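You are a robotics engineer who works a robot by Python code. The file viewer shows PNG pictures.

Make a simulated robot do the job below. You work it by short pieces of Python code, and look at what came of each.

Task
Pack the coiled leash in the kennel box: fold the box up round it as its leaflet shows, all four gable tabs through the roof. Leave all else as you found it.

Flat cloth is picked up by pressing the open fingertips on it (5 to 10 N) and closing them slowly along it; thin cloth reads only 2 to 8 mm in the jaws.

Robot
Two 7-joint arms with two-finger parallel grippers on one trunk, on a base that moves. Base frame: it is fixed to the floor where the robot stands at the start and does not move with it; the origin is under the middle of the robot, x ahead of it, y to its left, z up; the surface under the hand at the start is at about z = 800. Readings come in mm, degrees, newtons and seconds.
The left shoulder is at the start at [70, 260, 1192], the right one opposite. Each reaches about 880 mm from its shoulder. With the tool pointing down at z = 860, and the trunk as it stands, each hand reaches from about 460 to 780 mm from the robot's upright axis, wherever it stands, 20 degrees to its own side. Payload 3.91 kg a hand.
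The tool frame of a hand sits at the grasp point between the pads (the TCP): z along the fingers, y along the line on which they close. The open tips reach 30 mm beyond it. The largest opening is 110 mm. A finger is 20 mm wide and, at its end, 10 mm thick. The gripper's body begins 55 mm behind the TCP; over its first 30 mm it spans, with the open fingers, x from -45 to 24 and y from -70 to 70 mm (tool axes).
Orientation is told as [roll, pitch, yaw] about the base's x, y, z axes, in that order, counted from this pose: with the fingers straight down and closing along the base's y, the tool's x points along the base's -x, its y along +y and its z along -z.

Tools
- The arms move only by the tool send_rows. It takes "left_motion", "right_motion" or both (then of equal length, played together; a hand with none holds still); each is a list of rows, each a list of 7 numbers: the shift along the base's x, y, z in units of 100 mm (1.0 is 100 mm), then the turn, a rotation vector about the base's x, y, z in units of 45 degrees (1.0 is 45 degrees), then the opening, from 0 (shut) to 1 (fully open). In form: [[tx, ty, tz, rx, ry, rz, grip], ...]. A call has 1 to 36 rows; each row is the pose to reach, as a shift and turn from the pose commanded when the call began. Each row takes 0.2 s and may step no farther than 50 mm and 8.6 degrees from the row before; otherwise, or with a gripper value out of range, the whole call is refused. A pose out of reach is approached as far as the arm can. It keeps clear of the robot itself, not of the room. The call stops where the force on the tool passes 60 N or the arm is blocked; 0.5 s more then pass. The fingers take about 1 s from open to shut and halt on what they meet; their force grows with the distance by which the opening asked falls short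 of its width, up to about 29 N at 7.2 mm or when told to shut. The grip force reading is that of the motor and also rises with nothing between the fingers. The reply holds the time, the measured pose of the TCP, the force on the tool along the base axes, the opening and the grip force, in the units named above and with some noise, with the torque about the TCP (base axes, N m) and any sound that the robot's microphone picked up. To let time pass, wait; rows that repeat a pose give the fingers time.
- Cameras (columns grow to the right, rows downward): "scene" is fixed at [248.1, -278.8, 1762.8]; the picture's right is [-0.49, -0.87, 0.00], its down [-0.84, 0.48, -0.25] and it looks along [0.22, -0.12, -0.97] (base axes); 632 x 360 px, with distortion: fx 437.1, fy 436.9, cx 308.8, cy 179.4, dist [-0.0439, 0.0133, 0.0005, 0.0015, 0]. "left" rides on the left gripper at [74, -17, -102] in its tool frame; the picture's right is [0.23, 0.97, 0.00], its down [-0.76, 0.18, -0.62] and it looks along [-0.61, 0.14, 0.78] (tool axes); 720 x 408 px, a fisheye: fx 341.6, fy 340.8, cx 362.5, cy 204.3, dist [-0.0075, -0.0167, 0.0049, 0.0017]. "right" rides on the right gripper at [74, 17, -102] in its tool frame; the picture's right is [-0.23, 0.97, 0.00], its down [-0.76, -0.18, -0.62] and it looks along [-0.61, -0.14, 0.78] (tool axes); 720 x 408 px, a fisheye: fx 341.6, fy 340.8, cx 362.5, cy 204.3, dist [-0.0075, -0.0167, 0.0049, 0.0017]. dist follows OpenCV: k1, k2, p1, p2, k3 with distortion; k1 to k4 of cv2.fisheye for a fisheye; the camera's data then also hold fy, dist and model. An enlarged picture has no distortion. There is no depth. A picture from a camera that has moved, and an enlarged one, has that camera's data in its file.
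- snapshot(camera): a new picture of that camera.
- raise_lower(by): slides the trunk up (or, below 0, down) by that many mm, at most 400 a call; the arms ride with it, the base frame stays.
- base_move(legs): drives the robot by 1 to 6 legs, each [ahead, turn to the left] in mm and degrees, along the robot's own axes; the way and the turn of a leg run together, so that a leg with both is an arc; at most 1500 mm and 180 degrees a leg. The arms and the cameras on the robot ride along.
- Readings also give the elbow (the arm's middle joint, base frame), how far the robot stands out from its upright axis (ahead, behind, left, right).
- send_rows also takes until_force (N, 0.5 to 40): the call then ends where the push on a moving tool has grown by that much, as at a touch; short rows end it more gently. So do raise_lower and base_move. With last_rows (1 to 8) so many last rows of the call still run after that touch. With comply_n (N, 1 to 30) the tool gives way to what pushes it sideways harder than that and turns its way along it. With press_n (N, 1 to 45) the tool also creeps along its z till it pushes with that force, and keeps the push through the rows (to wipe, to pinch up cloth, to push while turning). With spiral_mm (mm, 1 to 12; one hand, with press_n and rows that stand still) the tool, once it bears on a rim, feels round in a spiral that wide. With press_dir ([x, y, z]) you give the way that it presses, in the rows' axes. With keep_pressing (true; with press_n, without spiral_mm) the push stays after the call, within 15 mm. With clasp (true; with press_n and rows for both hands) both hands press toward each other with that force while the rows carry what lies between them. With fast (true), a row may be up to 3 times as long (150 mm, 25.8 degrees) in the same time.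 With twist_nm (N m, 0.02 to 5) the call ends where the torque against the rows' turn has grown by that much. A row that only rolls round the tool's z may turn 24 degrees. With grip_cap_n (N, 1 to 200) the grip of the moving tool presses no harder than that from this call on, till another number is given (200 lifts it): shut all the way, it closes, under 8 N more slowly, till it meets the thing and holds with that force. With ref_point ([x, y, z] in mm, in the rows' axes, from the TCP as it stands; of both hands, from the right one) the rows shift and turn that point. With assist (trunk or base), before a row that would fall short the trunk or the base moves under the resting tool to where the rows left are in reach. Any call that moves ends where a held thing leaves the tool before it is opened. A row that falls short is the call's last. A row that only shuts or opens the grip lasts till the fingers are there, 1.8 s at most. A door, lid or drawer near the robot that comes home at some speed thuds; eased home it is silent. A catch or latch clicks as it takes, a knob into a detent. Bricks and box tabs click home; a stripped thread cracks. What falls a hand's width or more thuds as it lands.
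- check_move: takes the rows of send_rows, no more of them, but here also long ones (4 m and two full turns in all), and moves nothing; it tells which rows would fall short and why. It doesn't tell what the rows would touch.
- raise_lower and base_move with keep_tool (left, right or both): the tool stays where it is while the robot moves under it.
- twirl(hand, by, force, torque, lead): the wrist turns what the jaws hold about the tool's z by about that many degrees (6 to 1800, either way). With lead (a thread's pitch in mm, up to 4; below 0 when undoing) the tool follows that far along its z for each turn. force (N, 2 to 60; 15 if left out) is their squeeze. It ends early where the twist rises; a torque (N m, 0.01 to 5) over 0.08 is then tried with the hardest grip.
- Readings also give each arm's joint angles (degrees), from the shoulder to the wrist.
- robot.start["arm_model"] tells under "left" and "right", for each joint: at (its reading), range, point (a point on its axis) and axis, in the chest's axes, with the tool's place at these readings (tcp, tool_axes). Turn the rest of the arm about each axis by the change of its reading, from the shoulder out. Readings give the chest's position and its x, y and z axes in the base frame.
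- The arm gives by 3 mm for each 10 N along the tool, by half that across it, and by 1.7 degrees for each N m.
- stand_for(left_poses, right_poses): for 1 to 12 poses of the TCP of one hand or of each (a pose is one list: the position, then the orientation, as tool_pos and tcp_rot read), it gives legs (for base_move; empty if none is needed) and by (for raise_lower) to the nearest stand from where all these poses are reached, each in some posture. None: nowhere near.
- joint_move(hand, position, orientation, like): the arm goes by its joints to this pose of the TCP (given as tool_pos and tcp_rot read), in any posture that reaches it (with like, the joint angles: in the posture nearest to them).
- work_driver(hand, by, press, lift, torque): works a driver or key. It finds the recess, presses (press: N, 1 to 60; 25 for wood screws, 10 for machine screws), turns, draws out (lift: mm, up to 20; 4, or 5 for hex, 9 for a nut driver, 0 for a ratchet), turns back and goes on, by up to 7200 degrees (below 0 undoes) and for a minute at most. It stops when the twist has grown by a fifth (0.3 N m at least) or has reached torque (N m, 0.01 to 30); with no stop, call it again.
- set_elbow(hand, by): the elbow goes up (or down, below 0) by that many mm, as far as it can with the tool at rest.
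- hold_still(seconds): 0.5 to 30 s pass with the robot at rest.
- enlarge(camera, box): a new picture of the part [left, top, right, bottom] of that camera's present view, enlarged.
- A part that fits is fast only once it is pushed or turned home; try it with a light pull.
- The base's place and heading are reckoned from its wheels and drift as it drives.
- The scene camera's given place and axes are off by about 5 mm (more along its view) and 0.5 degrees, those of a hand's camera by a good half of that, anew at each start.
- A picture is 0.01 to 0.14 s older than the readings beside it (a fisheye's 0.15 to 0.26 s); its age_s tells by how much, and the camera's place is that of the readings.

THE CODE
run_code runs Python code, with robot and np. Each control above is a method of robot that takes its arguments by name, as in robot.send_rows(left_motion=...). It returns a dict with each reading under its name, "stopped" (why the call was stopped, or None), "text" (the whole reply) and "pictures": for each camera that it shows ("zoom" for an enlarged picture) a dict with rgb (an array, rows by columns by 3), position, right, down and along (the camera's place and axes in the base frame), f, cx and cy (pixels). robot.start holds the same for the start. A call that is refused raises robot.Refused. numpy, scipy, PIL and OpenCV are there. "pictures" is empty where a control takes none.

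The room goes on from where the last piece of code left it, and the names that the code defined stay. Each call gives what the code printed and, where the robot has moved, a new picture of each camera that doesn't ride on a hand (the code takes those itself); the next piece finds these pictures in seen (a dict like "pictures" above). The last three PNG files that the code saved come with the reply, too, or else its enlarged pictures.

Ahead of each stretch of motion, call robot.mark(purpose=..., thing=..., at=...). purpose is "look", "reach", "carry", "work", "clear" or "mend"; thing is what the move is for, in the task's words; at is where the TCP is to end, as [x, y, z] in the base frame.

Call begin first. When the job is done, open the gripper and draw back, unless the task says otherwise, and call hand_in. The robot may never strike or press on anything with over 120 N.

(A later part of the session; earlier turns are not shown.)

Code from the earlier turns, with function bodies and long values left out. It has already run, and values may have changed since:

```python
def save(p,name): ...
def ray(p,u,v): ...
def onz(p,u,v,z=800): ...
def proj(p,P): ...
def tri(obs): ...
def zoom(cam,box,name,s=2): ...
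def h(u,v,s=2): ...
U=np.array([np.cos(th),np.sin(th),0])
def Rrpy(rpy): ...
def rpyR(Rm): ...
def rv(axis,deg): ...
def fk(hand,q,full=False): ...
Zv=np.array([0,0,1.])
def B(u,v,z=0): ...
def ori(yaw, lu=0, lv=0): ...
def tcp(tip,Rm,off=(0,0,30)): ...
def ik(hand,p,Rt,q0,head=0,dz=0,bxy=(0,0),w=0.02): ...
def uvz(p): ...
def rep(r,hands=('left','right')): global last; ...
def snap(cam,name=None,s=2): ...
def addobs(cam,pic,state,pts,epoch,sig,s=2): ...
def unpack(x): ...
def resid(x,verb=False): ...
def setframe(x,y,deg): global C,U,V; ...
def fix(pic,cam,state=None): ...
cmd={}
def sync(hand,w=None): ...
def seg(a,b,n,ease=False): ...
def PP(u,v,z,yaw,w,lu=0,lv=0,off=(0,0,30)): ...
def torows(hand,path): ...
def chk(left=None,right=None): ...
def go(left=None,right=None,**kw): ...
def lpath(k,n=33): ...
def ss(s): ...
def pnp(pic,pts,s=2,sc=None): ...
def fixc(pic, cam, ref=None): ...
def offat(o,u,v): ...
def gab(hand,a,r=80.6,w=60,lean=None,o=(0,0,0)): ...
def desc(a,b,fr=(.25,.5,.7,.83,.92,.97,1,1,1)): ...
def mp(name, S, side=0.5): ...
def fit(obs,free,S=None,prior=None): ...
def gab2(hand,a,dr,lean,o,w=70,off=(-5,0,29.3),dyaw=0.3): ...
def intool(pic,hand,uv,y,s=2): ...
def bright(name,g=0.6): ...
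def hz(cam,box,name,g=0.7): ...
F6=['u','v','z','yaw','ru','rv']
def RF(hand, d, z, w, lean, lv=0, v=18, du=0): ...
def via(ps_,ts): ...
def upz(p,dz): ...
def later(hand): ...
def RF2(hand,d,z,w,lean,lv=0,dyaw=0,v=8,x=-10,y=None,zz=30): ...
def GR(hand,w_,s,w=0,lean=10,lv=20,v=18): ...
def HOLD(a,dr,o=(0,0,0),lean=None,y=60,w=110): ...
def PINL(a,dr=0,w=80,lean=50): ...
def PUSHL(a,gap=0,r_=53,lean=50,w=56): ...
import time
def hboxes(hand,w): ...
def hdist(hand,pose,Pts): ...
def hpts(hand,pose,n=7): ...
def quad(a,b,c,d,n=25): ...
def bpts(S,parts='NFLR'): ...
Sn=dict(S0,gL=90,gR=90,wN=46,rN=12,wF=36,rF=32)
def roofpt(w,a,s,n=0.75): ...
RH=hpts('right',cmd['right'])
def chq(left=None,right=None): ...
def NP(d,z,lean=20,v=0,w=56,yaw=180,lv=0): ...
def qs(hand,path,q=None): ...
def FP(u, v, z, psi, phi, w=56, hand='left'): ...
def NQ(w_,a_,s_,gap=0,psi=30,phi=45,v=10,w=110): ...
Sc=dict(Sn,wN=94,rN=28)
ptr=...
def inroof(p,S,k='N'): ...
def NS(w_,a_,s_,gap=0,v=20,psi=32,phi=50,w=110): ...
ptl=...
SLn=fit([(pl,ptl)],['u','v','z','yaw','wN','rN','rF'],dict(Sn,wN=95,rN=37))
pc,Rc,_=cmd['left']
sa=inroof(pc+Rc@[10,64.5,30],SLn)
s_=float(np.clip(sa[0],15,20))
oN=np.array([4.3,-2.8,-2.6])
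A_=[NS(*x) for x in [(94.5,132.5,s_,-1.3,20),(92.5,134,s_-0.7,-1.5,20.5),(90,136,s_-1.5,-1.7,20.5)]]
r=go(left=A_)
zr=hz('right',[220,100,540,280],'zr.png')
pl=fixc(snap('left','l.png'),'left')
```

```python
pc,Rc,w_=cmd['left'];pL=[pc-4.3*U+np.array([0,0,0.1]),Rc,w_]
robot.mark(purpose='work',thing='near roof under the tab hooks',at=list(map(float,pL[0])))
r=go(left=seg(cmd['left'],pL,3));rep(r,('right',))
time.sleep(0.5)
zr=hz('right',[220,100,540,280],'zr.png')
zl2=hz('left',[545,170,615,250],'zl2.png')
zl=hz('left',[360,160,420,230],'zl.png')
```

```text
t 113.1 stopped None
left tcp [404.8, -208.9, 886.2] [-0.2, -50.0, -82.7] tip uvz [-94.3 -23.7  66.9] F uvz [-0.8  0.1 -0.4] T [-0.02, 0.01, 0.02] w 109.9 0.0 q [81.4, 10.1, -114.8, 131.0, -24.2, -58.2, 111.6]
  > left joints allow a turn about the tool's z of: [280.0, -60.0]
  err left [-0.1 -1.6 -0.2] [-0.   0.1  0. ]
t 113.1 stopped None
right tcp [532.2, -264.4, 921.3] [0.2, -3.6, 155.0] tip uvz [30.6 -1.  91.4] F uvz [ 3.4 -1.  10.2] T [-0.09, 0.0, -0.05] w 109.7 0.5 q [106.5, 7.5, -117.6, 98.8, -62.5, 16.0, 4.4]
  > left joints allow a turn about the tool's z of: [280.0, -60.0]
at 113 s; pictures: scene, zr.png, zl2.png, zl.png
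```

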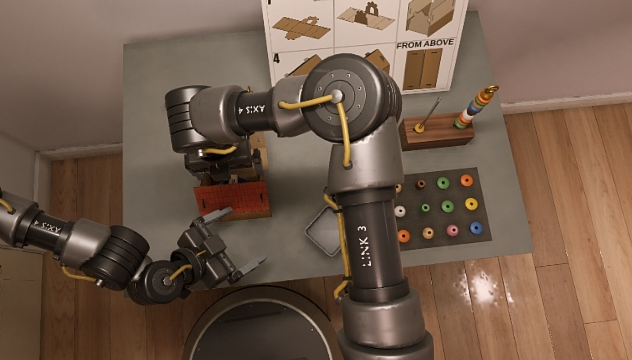

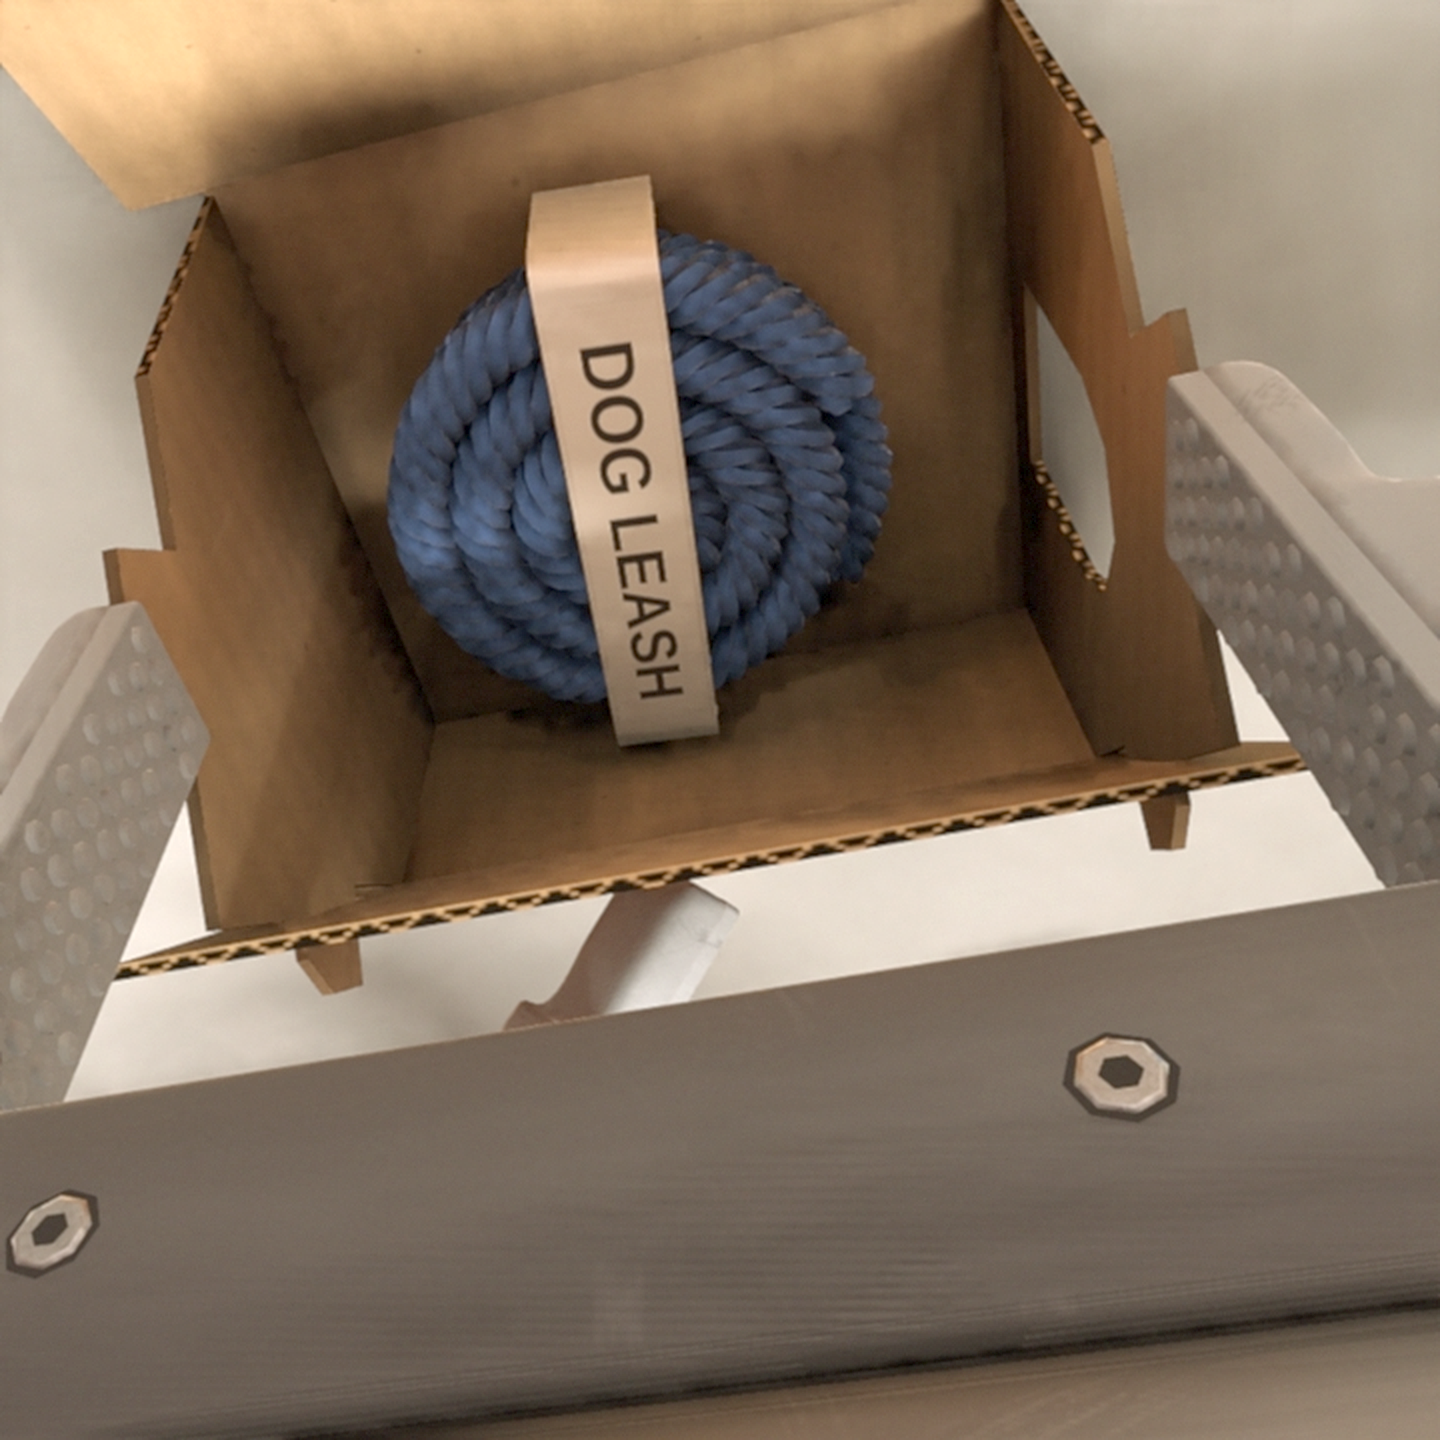

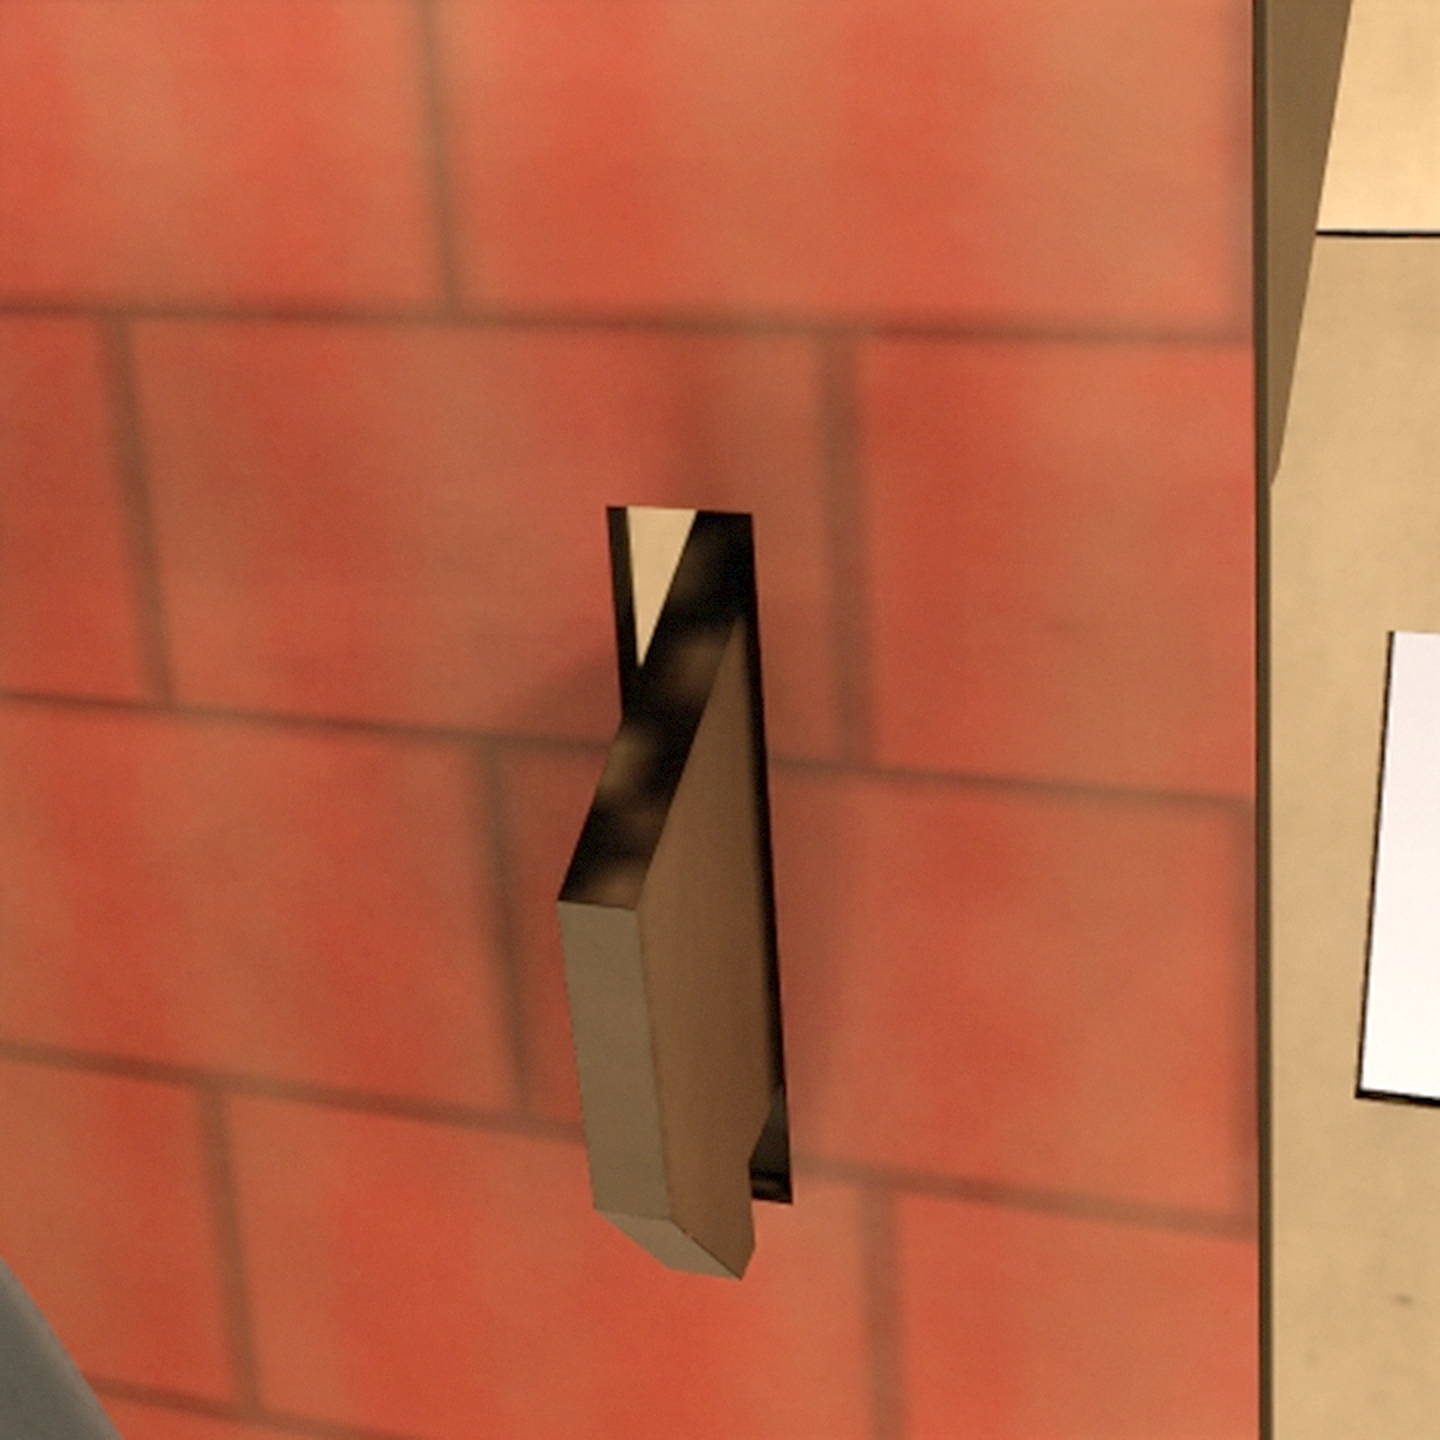

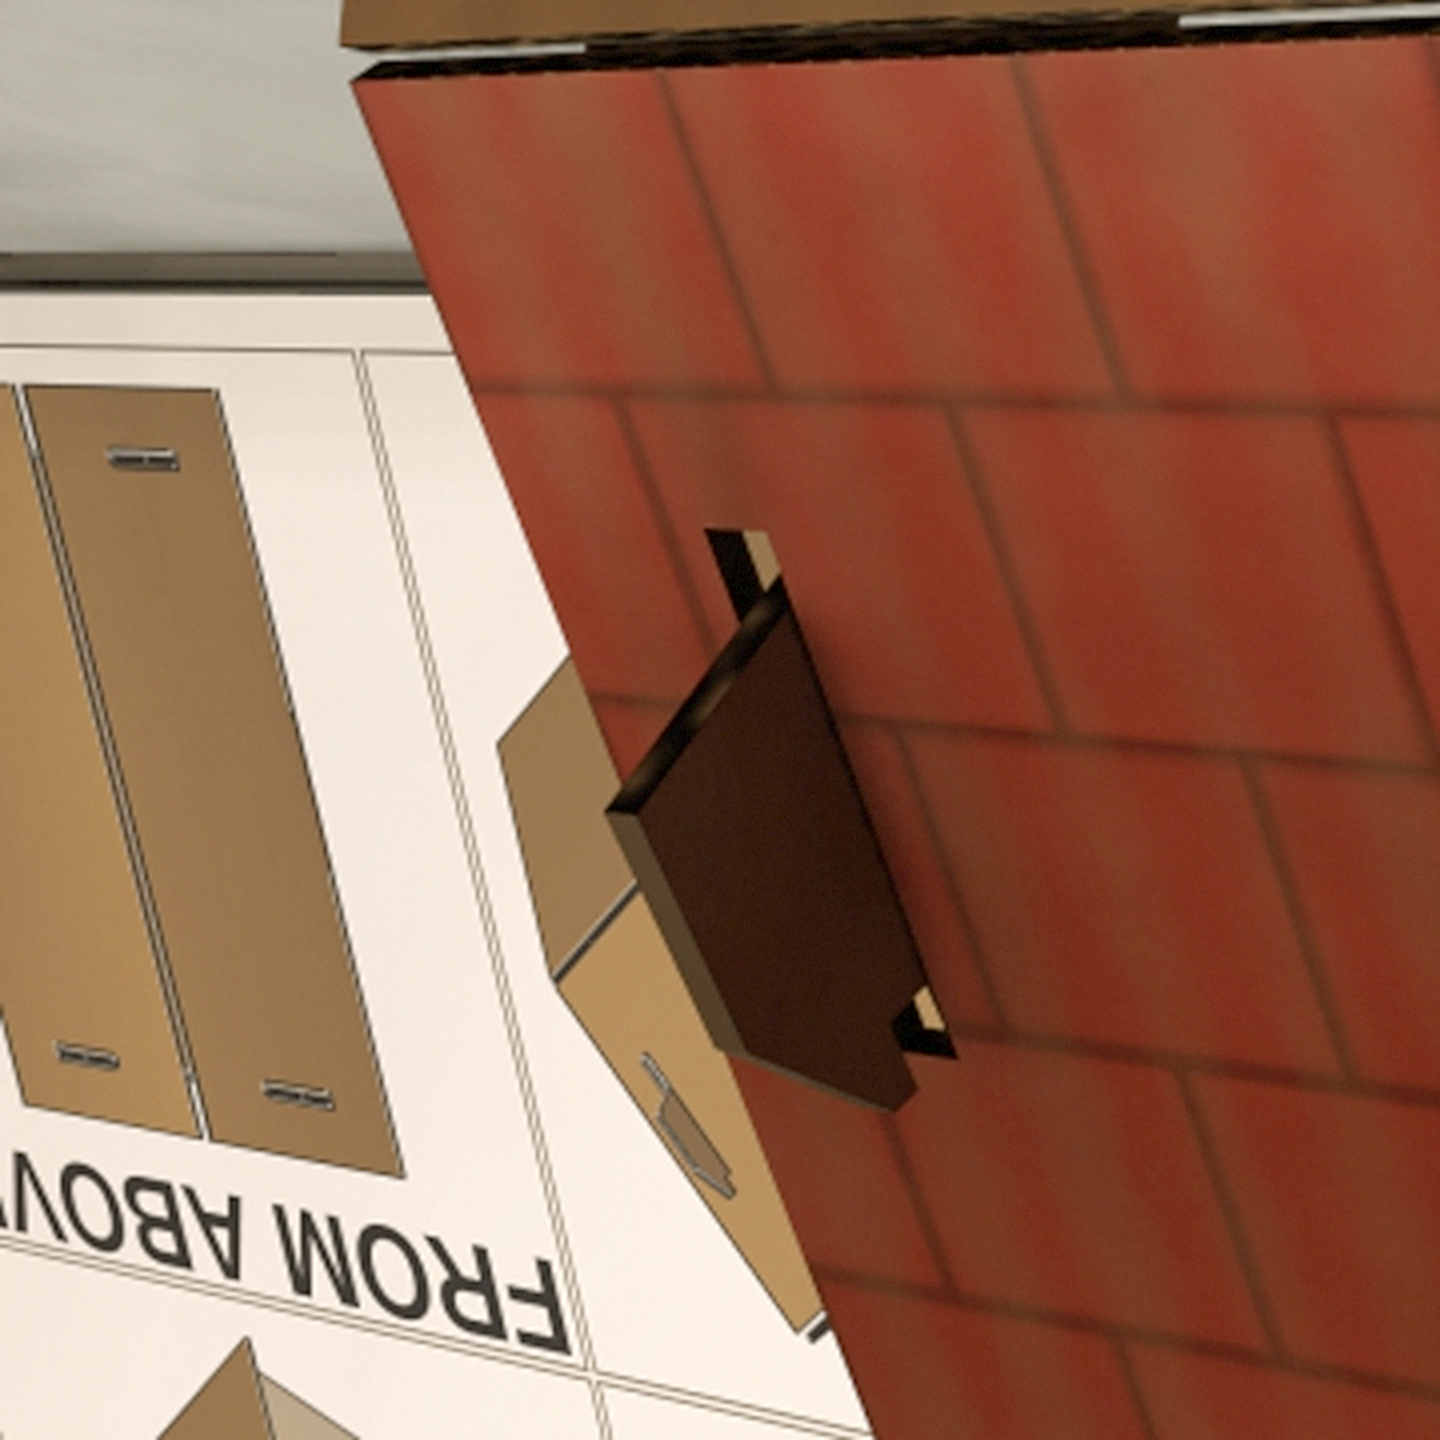

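```python
oF=np.array([2.5,-1.0,-1.0])
def FS(d,z,lean,w=60,v=4): return PP(d+oF[0],v+oF[1],z+oF[2],180,w,lean,0,off=(-10,0,30))
def FR(w_,a_,s_,gap,lean): return FS(*roofpt(w_,a_,s_,0.75+gap),lean)
Sf=dict(Sn,u=2.5,v=-1,z=-1,wN=95,rN=37)
BP=bpts(Sf);LH=hpts('left',cmd['left'])
pc,Rc,_=cmd['right'];print(uvz(pc+Rc@[-10,0,30]))
r1=FS(18.5,93,4,110,0.5);r2=FS(24,102,4,110,1)
RP=[r1]+via([r1,r2,FS(70,116,3,88,2),FS(116,118,1,66,3),FS(138,100,1),FS(136,66,4),FS(126,38,9)],[0,1,3,5,7,9,11])
for p in RP: print(np.round(uvz(p[0]+p[1]@[-10,0,30])),hdist('right',p,BP),hdist('right',p,LH))
STF=[(40,74,8,0,14),(50,84,8,0,17),(60,95,8,0,20),(70,106,8,0,22),(78,115,8,0,22),(86,123,9,0,22),(95,132,18,0,22)]
A_=[FR(*x) for x in STF];print([hdist('right',p,LH) for p in A_],[hdist('right',p,bpts(Sf,'NLR')) for p in A_])
chk(right=RP+A_);qs('right',RP[4::2]+A_[::2])
```

```text
[18.8 -1.  85.5]
[21. -0. 92.] ('f+', 2.7) ('body', 52.1)
[ 26.  -0. 101.] ('f+', 12.1) ('body', 61.2)
[ 46.   1. 109.] ('f-', 24.2) ('body', 81.1)
[ 72.   1. 115.] ('f-', 39.2) ('body', 106.9)
[ 98.   1. 118.] ('f-', 21.3) ('body', 129.8)
[119.   2. 117.] ('f+', 17.7) ('body', 147.2)
[133.   3. 111.] ('f-', 12.3) ('body', 159.1)
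[141.   3.  99.] ('f-', 11.8) ('body', 164.2)
[141.   3.  83.] ('f-', 13.4) ('body', 165.4)
[139.   3.  65.] ('s-', 12.1) ('body', 163.3)
[134.   3.  50.] ('s-', 10.5) ('body', 157.6)
[129.   3.  37.] ('s-', 9.5) ('body', 152.6)
[('body', 134.9), ('f-', 134.5), ('f-', 124.6), ('f-', 114.3), ('f-', 106.0), ('f-', 97.2), ('f-', 81.7)] [('f-', 51.4), ('f-', 44.7), ('f-', 37.0), ('f-', 29.1), ('f-', 23.7), ('f-', 19.9), ('s-', 15.0)]
check: every row is in reach
    [ 108.    4. -121.   81.  -63.   25.   -9.] 0.0 20.9 [ -14. -187.  495.]
    [ 106.    1. -123.   71.  -64.   27.  -16.] 0.0 19.8 [ -12. -169.  479.]
    [ 102.   -1. -124.   64.  -65.   28.  -20.] 0.0 19.3 [  -8. -156.  451.]
    [  98.   -3. -126.   58.  -65.   31.  -23.] 0.0 19.1 [  -6. -144.  423.]
    [  97.   -4. -129.   59.  -64.   39.  -23.] 0.0 18.3 [  -7. -139.  417.]
    [  98.   -5. -133.   58.  -63.   48.  -23.] 0.0 13.7 [  -9. -128.  424.]
    [  99.   -4. -132.   62.  -63.   48.  -20.] 0.0 15.5 [  -8. -138.  432.]
    [ 101.   -0. -127.   72.  -63.   43.  -15.] 0.0 19.9 [  -6. -160.  443.]
at 113 s; pictures: scene
```

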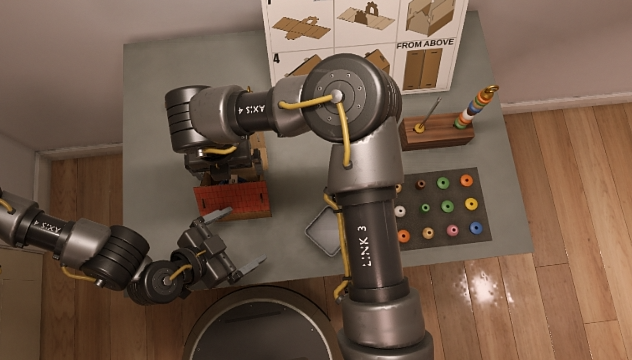

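```python
pc,Rc,w_=cmd['left'];pL=[pc+1.2*U+np.array([0,0,-1.8]),Rc,w_]
robot.mark(purpose='reach',thing='far wall and roof of the kennel box',at=list(map(float,RP[-1][0])))
r=go(left=[pL]*len(RP),right=RP,grip_cap_n=200)
time.sleep(0.5)
pr=fixc(snap('right','r.png'),'right');bright('r.png',0.7)
pl=fixc(snap('left','l.png'),'left');bright('l.png',0.7)
zs=fix(zoom('scene',[175,135,295,235],'zs.png'),'scene');bright('zs.png',0.7)
```

```text
t 116.8 stopped None
left tcp [406.2, -210.0, 884.9] [0.1, -50.0, -82.9] tip uvz [-92.5 -24.   65.6] F uvz [-0.2  0.4  2.9] T [-0.05, -0.16, -0.04] w 109.8 0.0 q [81.1, 10.2, -114.8, 130.9, -23.8, -58.3, 110.8]
right tcp [633.8, -308.0, 863.6] [0.1, -8.8, 155.2] tip uvz [138.4   2.2  34. ] F uvz [-0.1  0.9  0.2] T [0.0, 0.0, -0.01] w 59.9 0.1 q [97.0, -4.4, -130.4, 55.8, -61.9, 35.9, -22.5]
  > left joints allow a turn about the tool's z of: [280.0, -60.0]
  > right joints allow a turn about the tool's z of: [210.0, -160.0]
  err left [ 0.2 -2.2  0.3] [ 0.  -0.1  0. ]
  err right [-0.4 -0.6 -1.5] [-0.2 -0.1  0.1]
at 117 s; pictures: scene, r.png, l.png, zs.png
```

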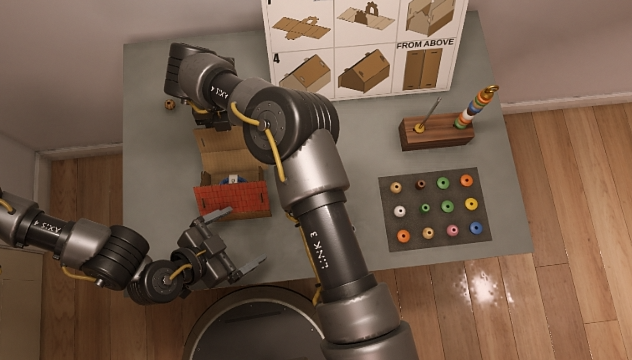

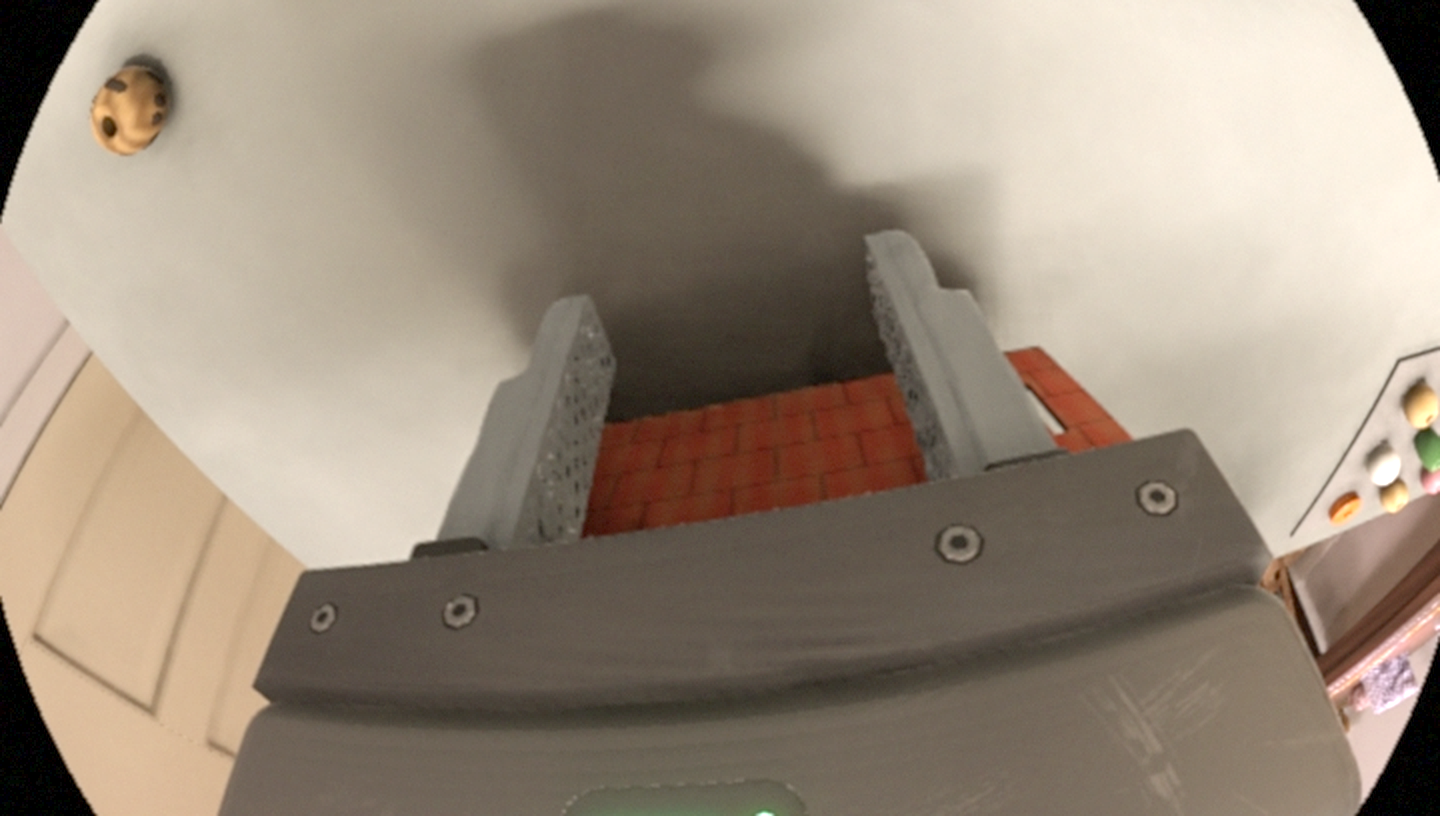

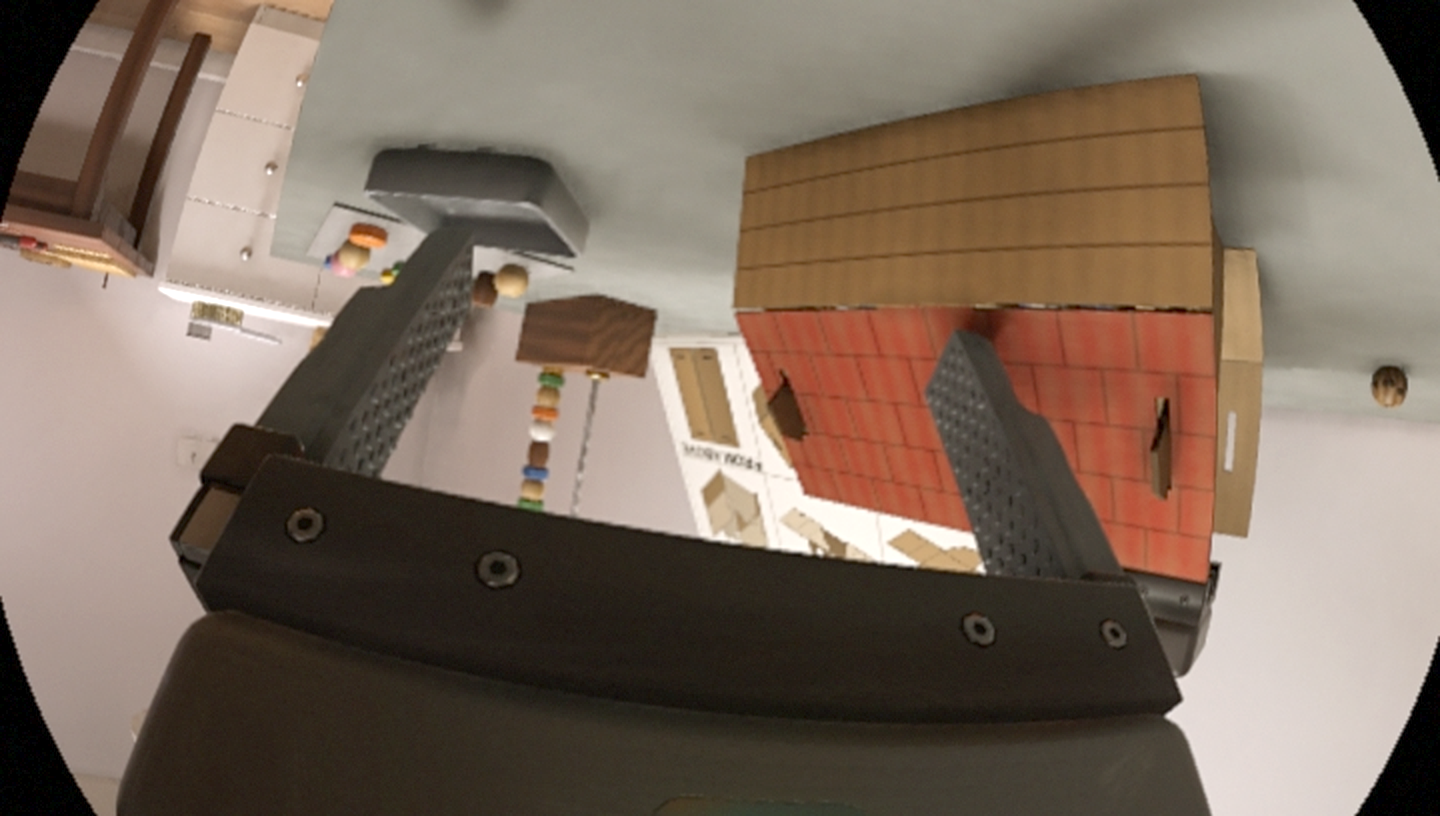

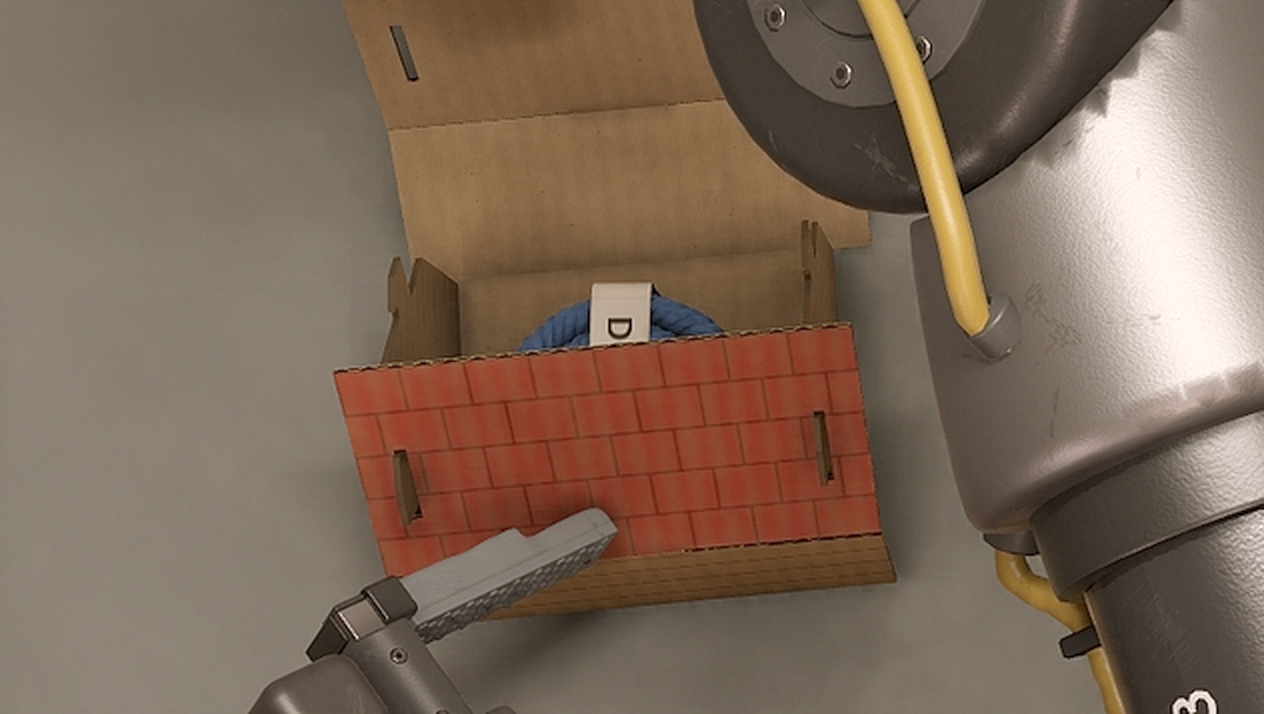

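```python
oF=np.array([2.5,-1.0,0.])
A_=[FS(116,38,13),FS(106,39,16)]+[FR(*x) for x in [(41,74,7,0,18),(50,84,7,0,20),(59,94,7,0,21),(67,103,7,0,22),(74,111,7,0,22),(79,117,7,0,22)]]
if chk(right=A_):
    robot.mark(purpose='work',thing='far wall and roof of the kennel box',at=list(map(float,A_[-1][0])))
    r=go(right=A_);rep(r,('left',))
    time.sleep(0.5)
    zr=hz('right',[200,90,560,290],'zr.png')
    zl=hz('left',[560,100,680,310],'zl.png')
    zs=fix(zoom('scene',[175,145,295,225],'zs.png'),'scene');bright('zs.png',0.7)
```

```text
check: every row is in reach
t 118.7 stopped None
right tcp [582.0, -283.2, 884.5] [-0.1, -22.1, 155.1] tip uvz [74.2  3.  56.7] F uvz [ 1.6 -0.9  1.9] T [0.01, 0.01, 0.02] w 59.9 0.1 q [98.2, -3.6, -128.3, 60.3, -68.1, 46.2, -23.3]
  > right joints allow a turn about the tool's z of: [200.0, -170.0]
  err right [ 0.7 -0.4  2. ] [ 0.1  0.1 -0.1]
t 118.7 stopped None
left tcp [406.1, -210.0, 884.8] [0.1, -50.0, -82.9] tip uvz [-92.6 -24.1  65.5] F uvz [-0.7  0.1  3.1] T [-0.04, -0.19, 0.01] w 109.8 0.0 q [81.1, 10.3, -114.8, 130.9, -23.9, -58.4, 110.9]
  > right joints allow a turn about the tool's z of: [200.0, -170.0]
at 119 s; pictures: scene, zr.png, zl.png, zs.png
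```

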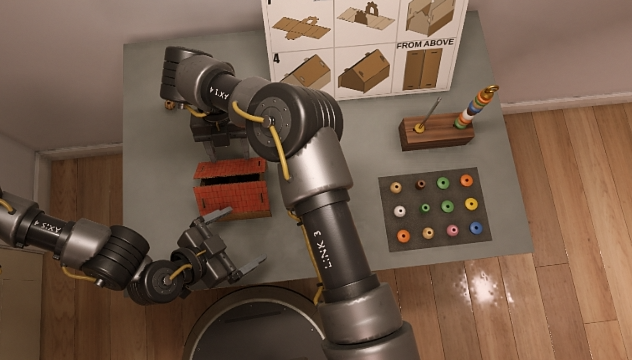

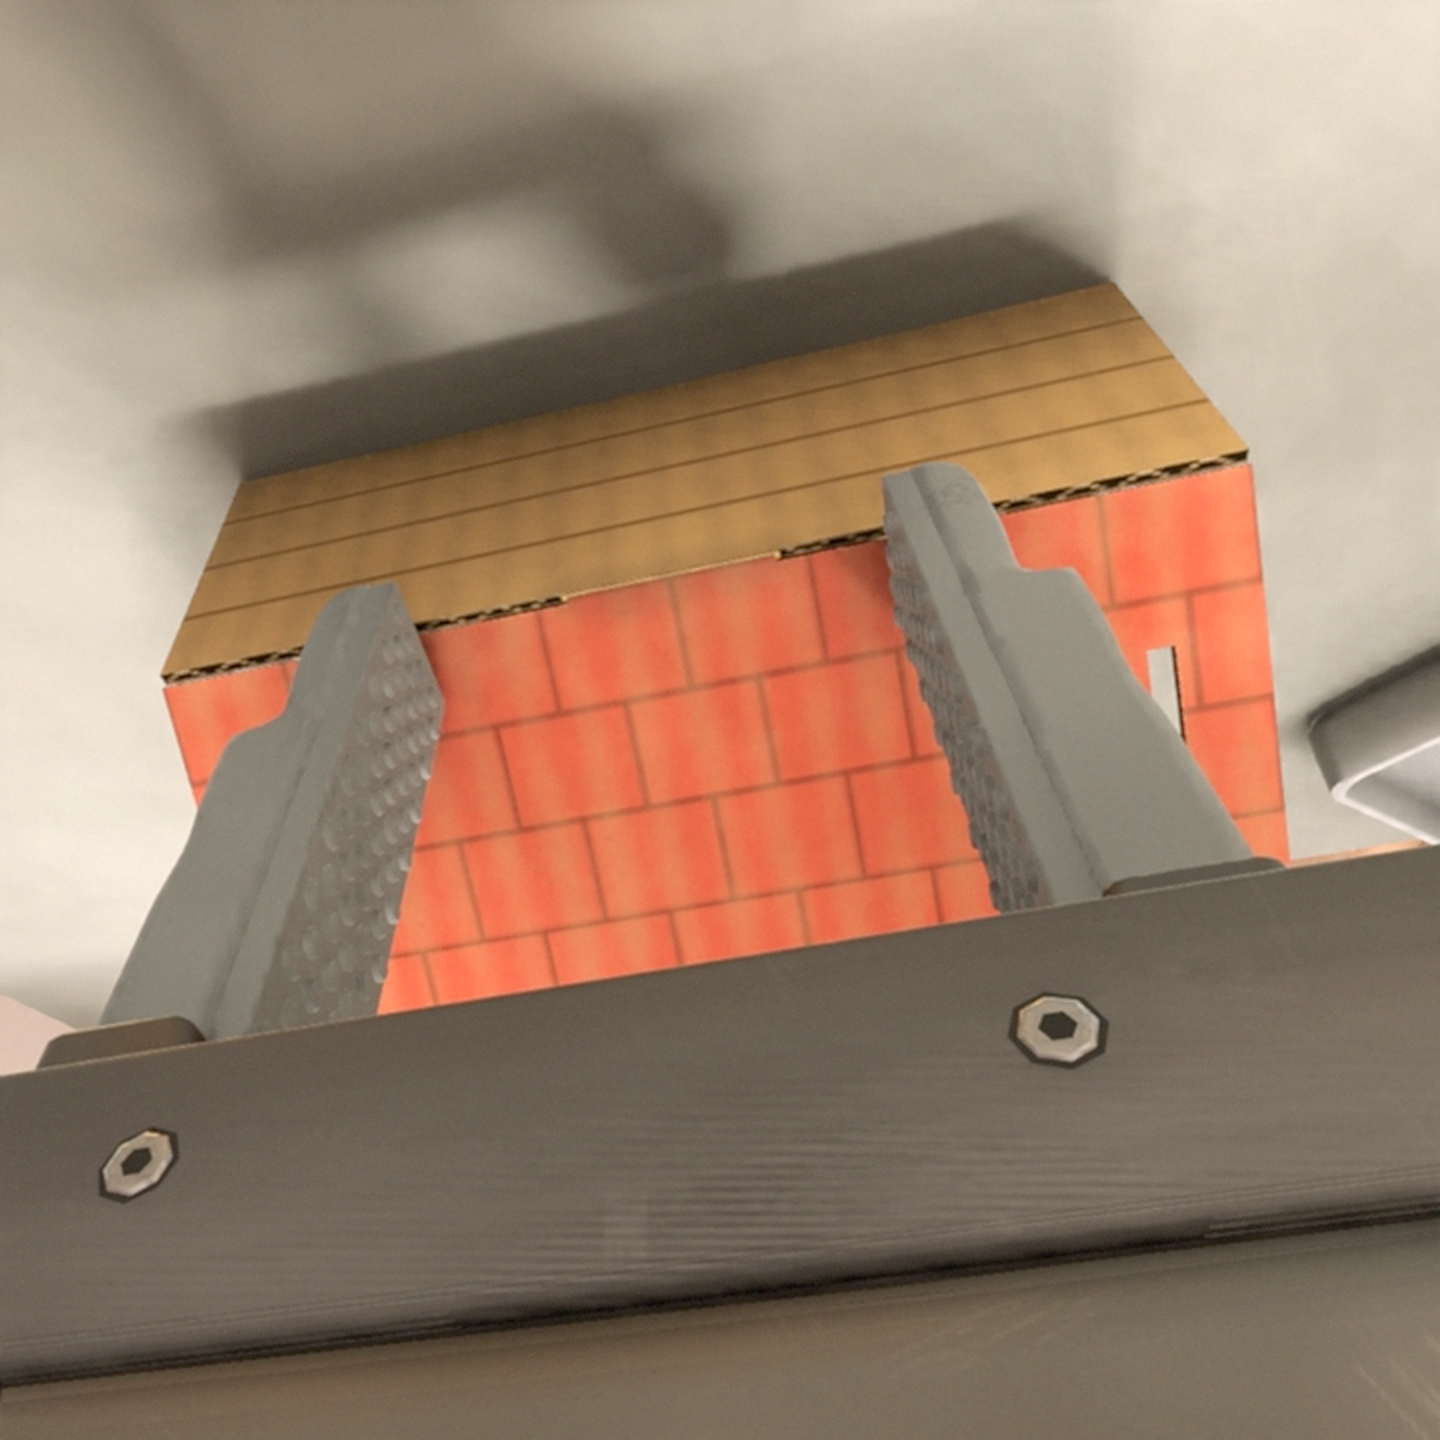

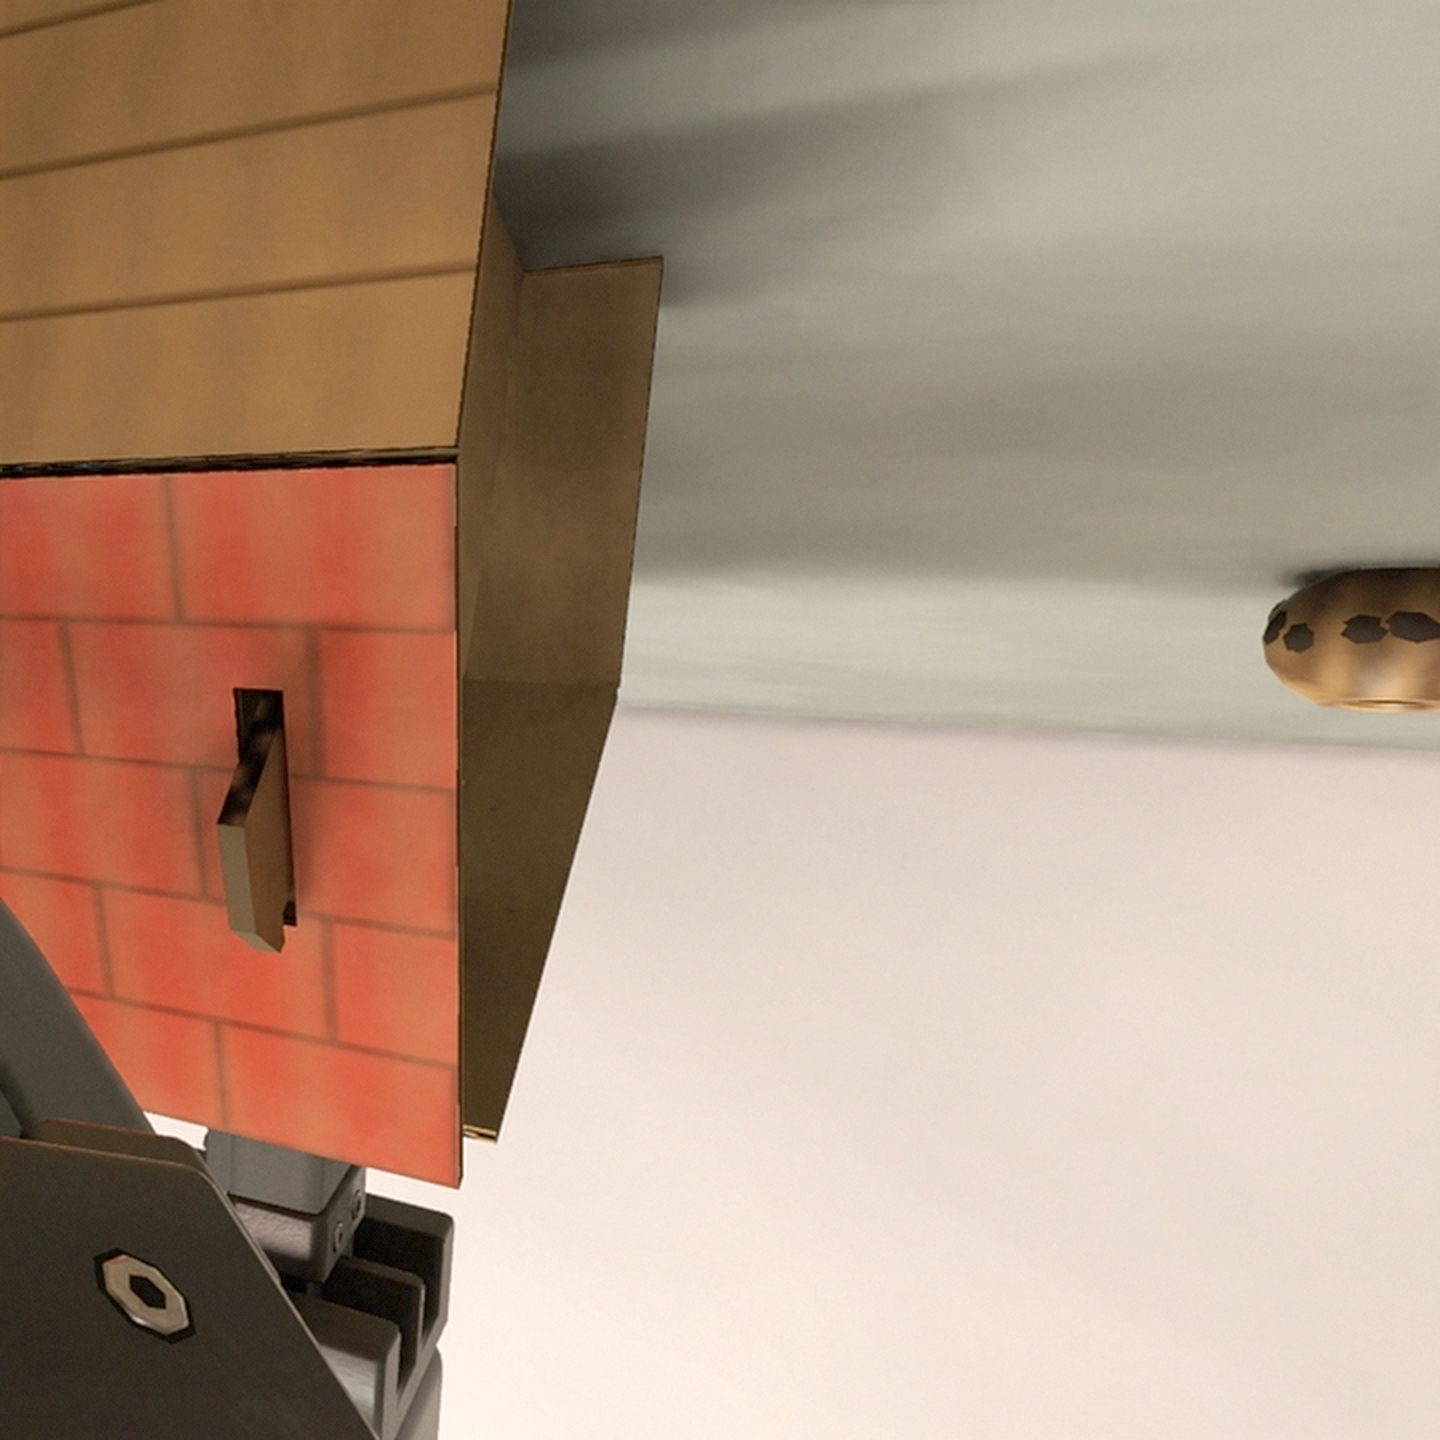

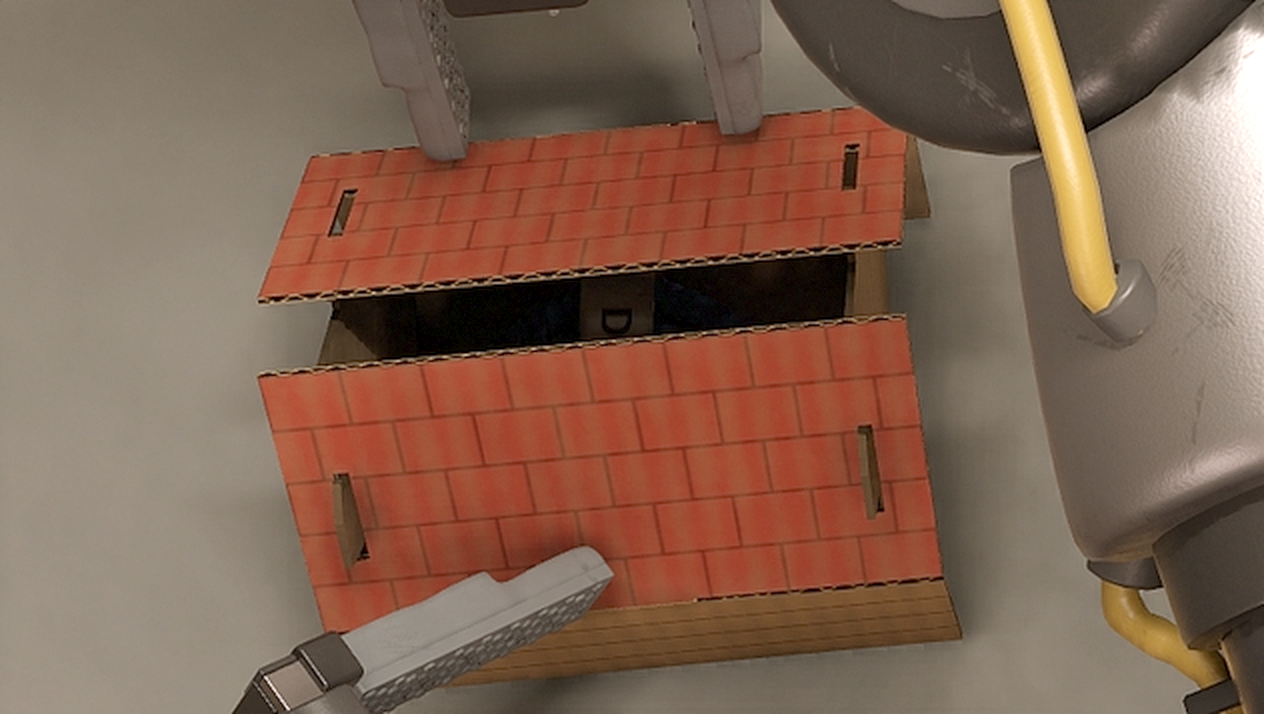

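```python
ptr={'LwallFL-':(241,483),'RwallFR-':(1112,282),'FcutL':(164,683),'FcutR':(1247,459),'FcutL1':(567,601),'FcutR1':(778,558),'FslotRii-':(1147,651),'FslotRio-':(1177,645)}
Sc=dict(Sf,wF=78,rF=45)
SRf=fit([(zr,ptr)],['u','v','z','yaw','wF','rF'],Sc)
pc,Rc,_=cmd['right'];print([inroof(pc+Rc@[-10,y,30],SRf,'F') for y in (-35,35)])
pts={'FcutL-':(311,156),'FroofL-':(258,299),'FroofR-':(902,241),'NroofL-':(258,378),'NroofR-':(906,319),'NcutR-':(943,578),'RwallNR-':(962,638),'RwallFR':(930,216),'FslotLio-':(344,190),'FslotLii-':(358,189),'FslotLoo-':(328,237),'FslotLoi-':(343,235),'FslotRii-':(845,145),'FslotRio-':(860,144),'FslotRoi-':(842,190),'FslotRoo-':(857,189)}
SSf=fit([(zs,pts)],['u','v','yaw','wF','rF','wN','rN'],Sc)
print(uvz(mp('NroofL',SSf)),uvz(mp('NroofL-',SSf)),uvz(mp('FroofL',SSf)))
for k in ('LtabF1','LtabF2','LtabF3'): print(k,inroof(mp(k,SSf),SSf,'F'),inroof(mp(k,SRf),SRf,'F'))
a=zoom('scene',[195,158,219,178],'a.png');bright('a.png',0.6);b=zoom('scene',[248,153,272,173],'b.png');bright('b.png',0.6)
```

```text
{'u': 0.82, 'v': 1.09, 'z': -3.39, 'yaw': -0.21, 'wF': 73.96, 'rF': 56.56} rms 0.28 worst FslotRii- 0.42
[array([12.7,  2.2]), array([12.5,  2.4])]
{'u': 2.57, 'v': 1.12, 'yaw': 0.0, 'wF': 74.72, 'rF': 57.44, 'wN': 95.07, 'rN': 35.52} rms 0.36 worst RwallFR 0.9
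[  2.7  74.1 108.2] [  1.6  74.1 109.2] [ 19.7  74.1 105.1]
LtabF1 [41.2 -2. ] [41.7 -3.6]
LtabF2 [53.4 -2.6] [53.9 -4.5]
LtabF3 [60.4 -8.6] [ 60.8 -10.7]
at 119 s; pictures: a.png, b.png
```

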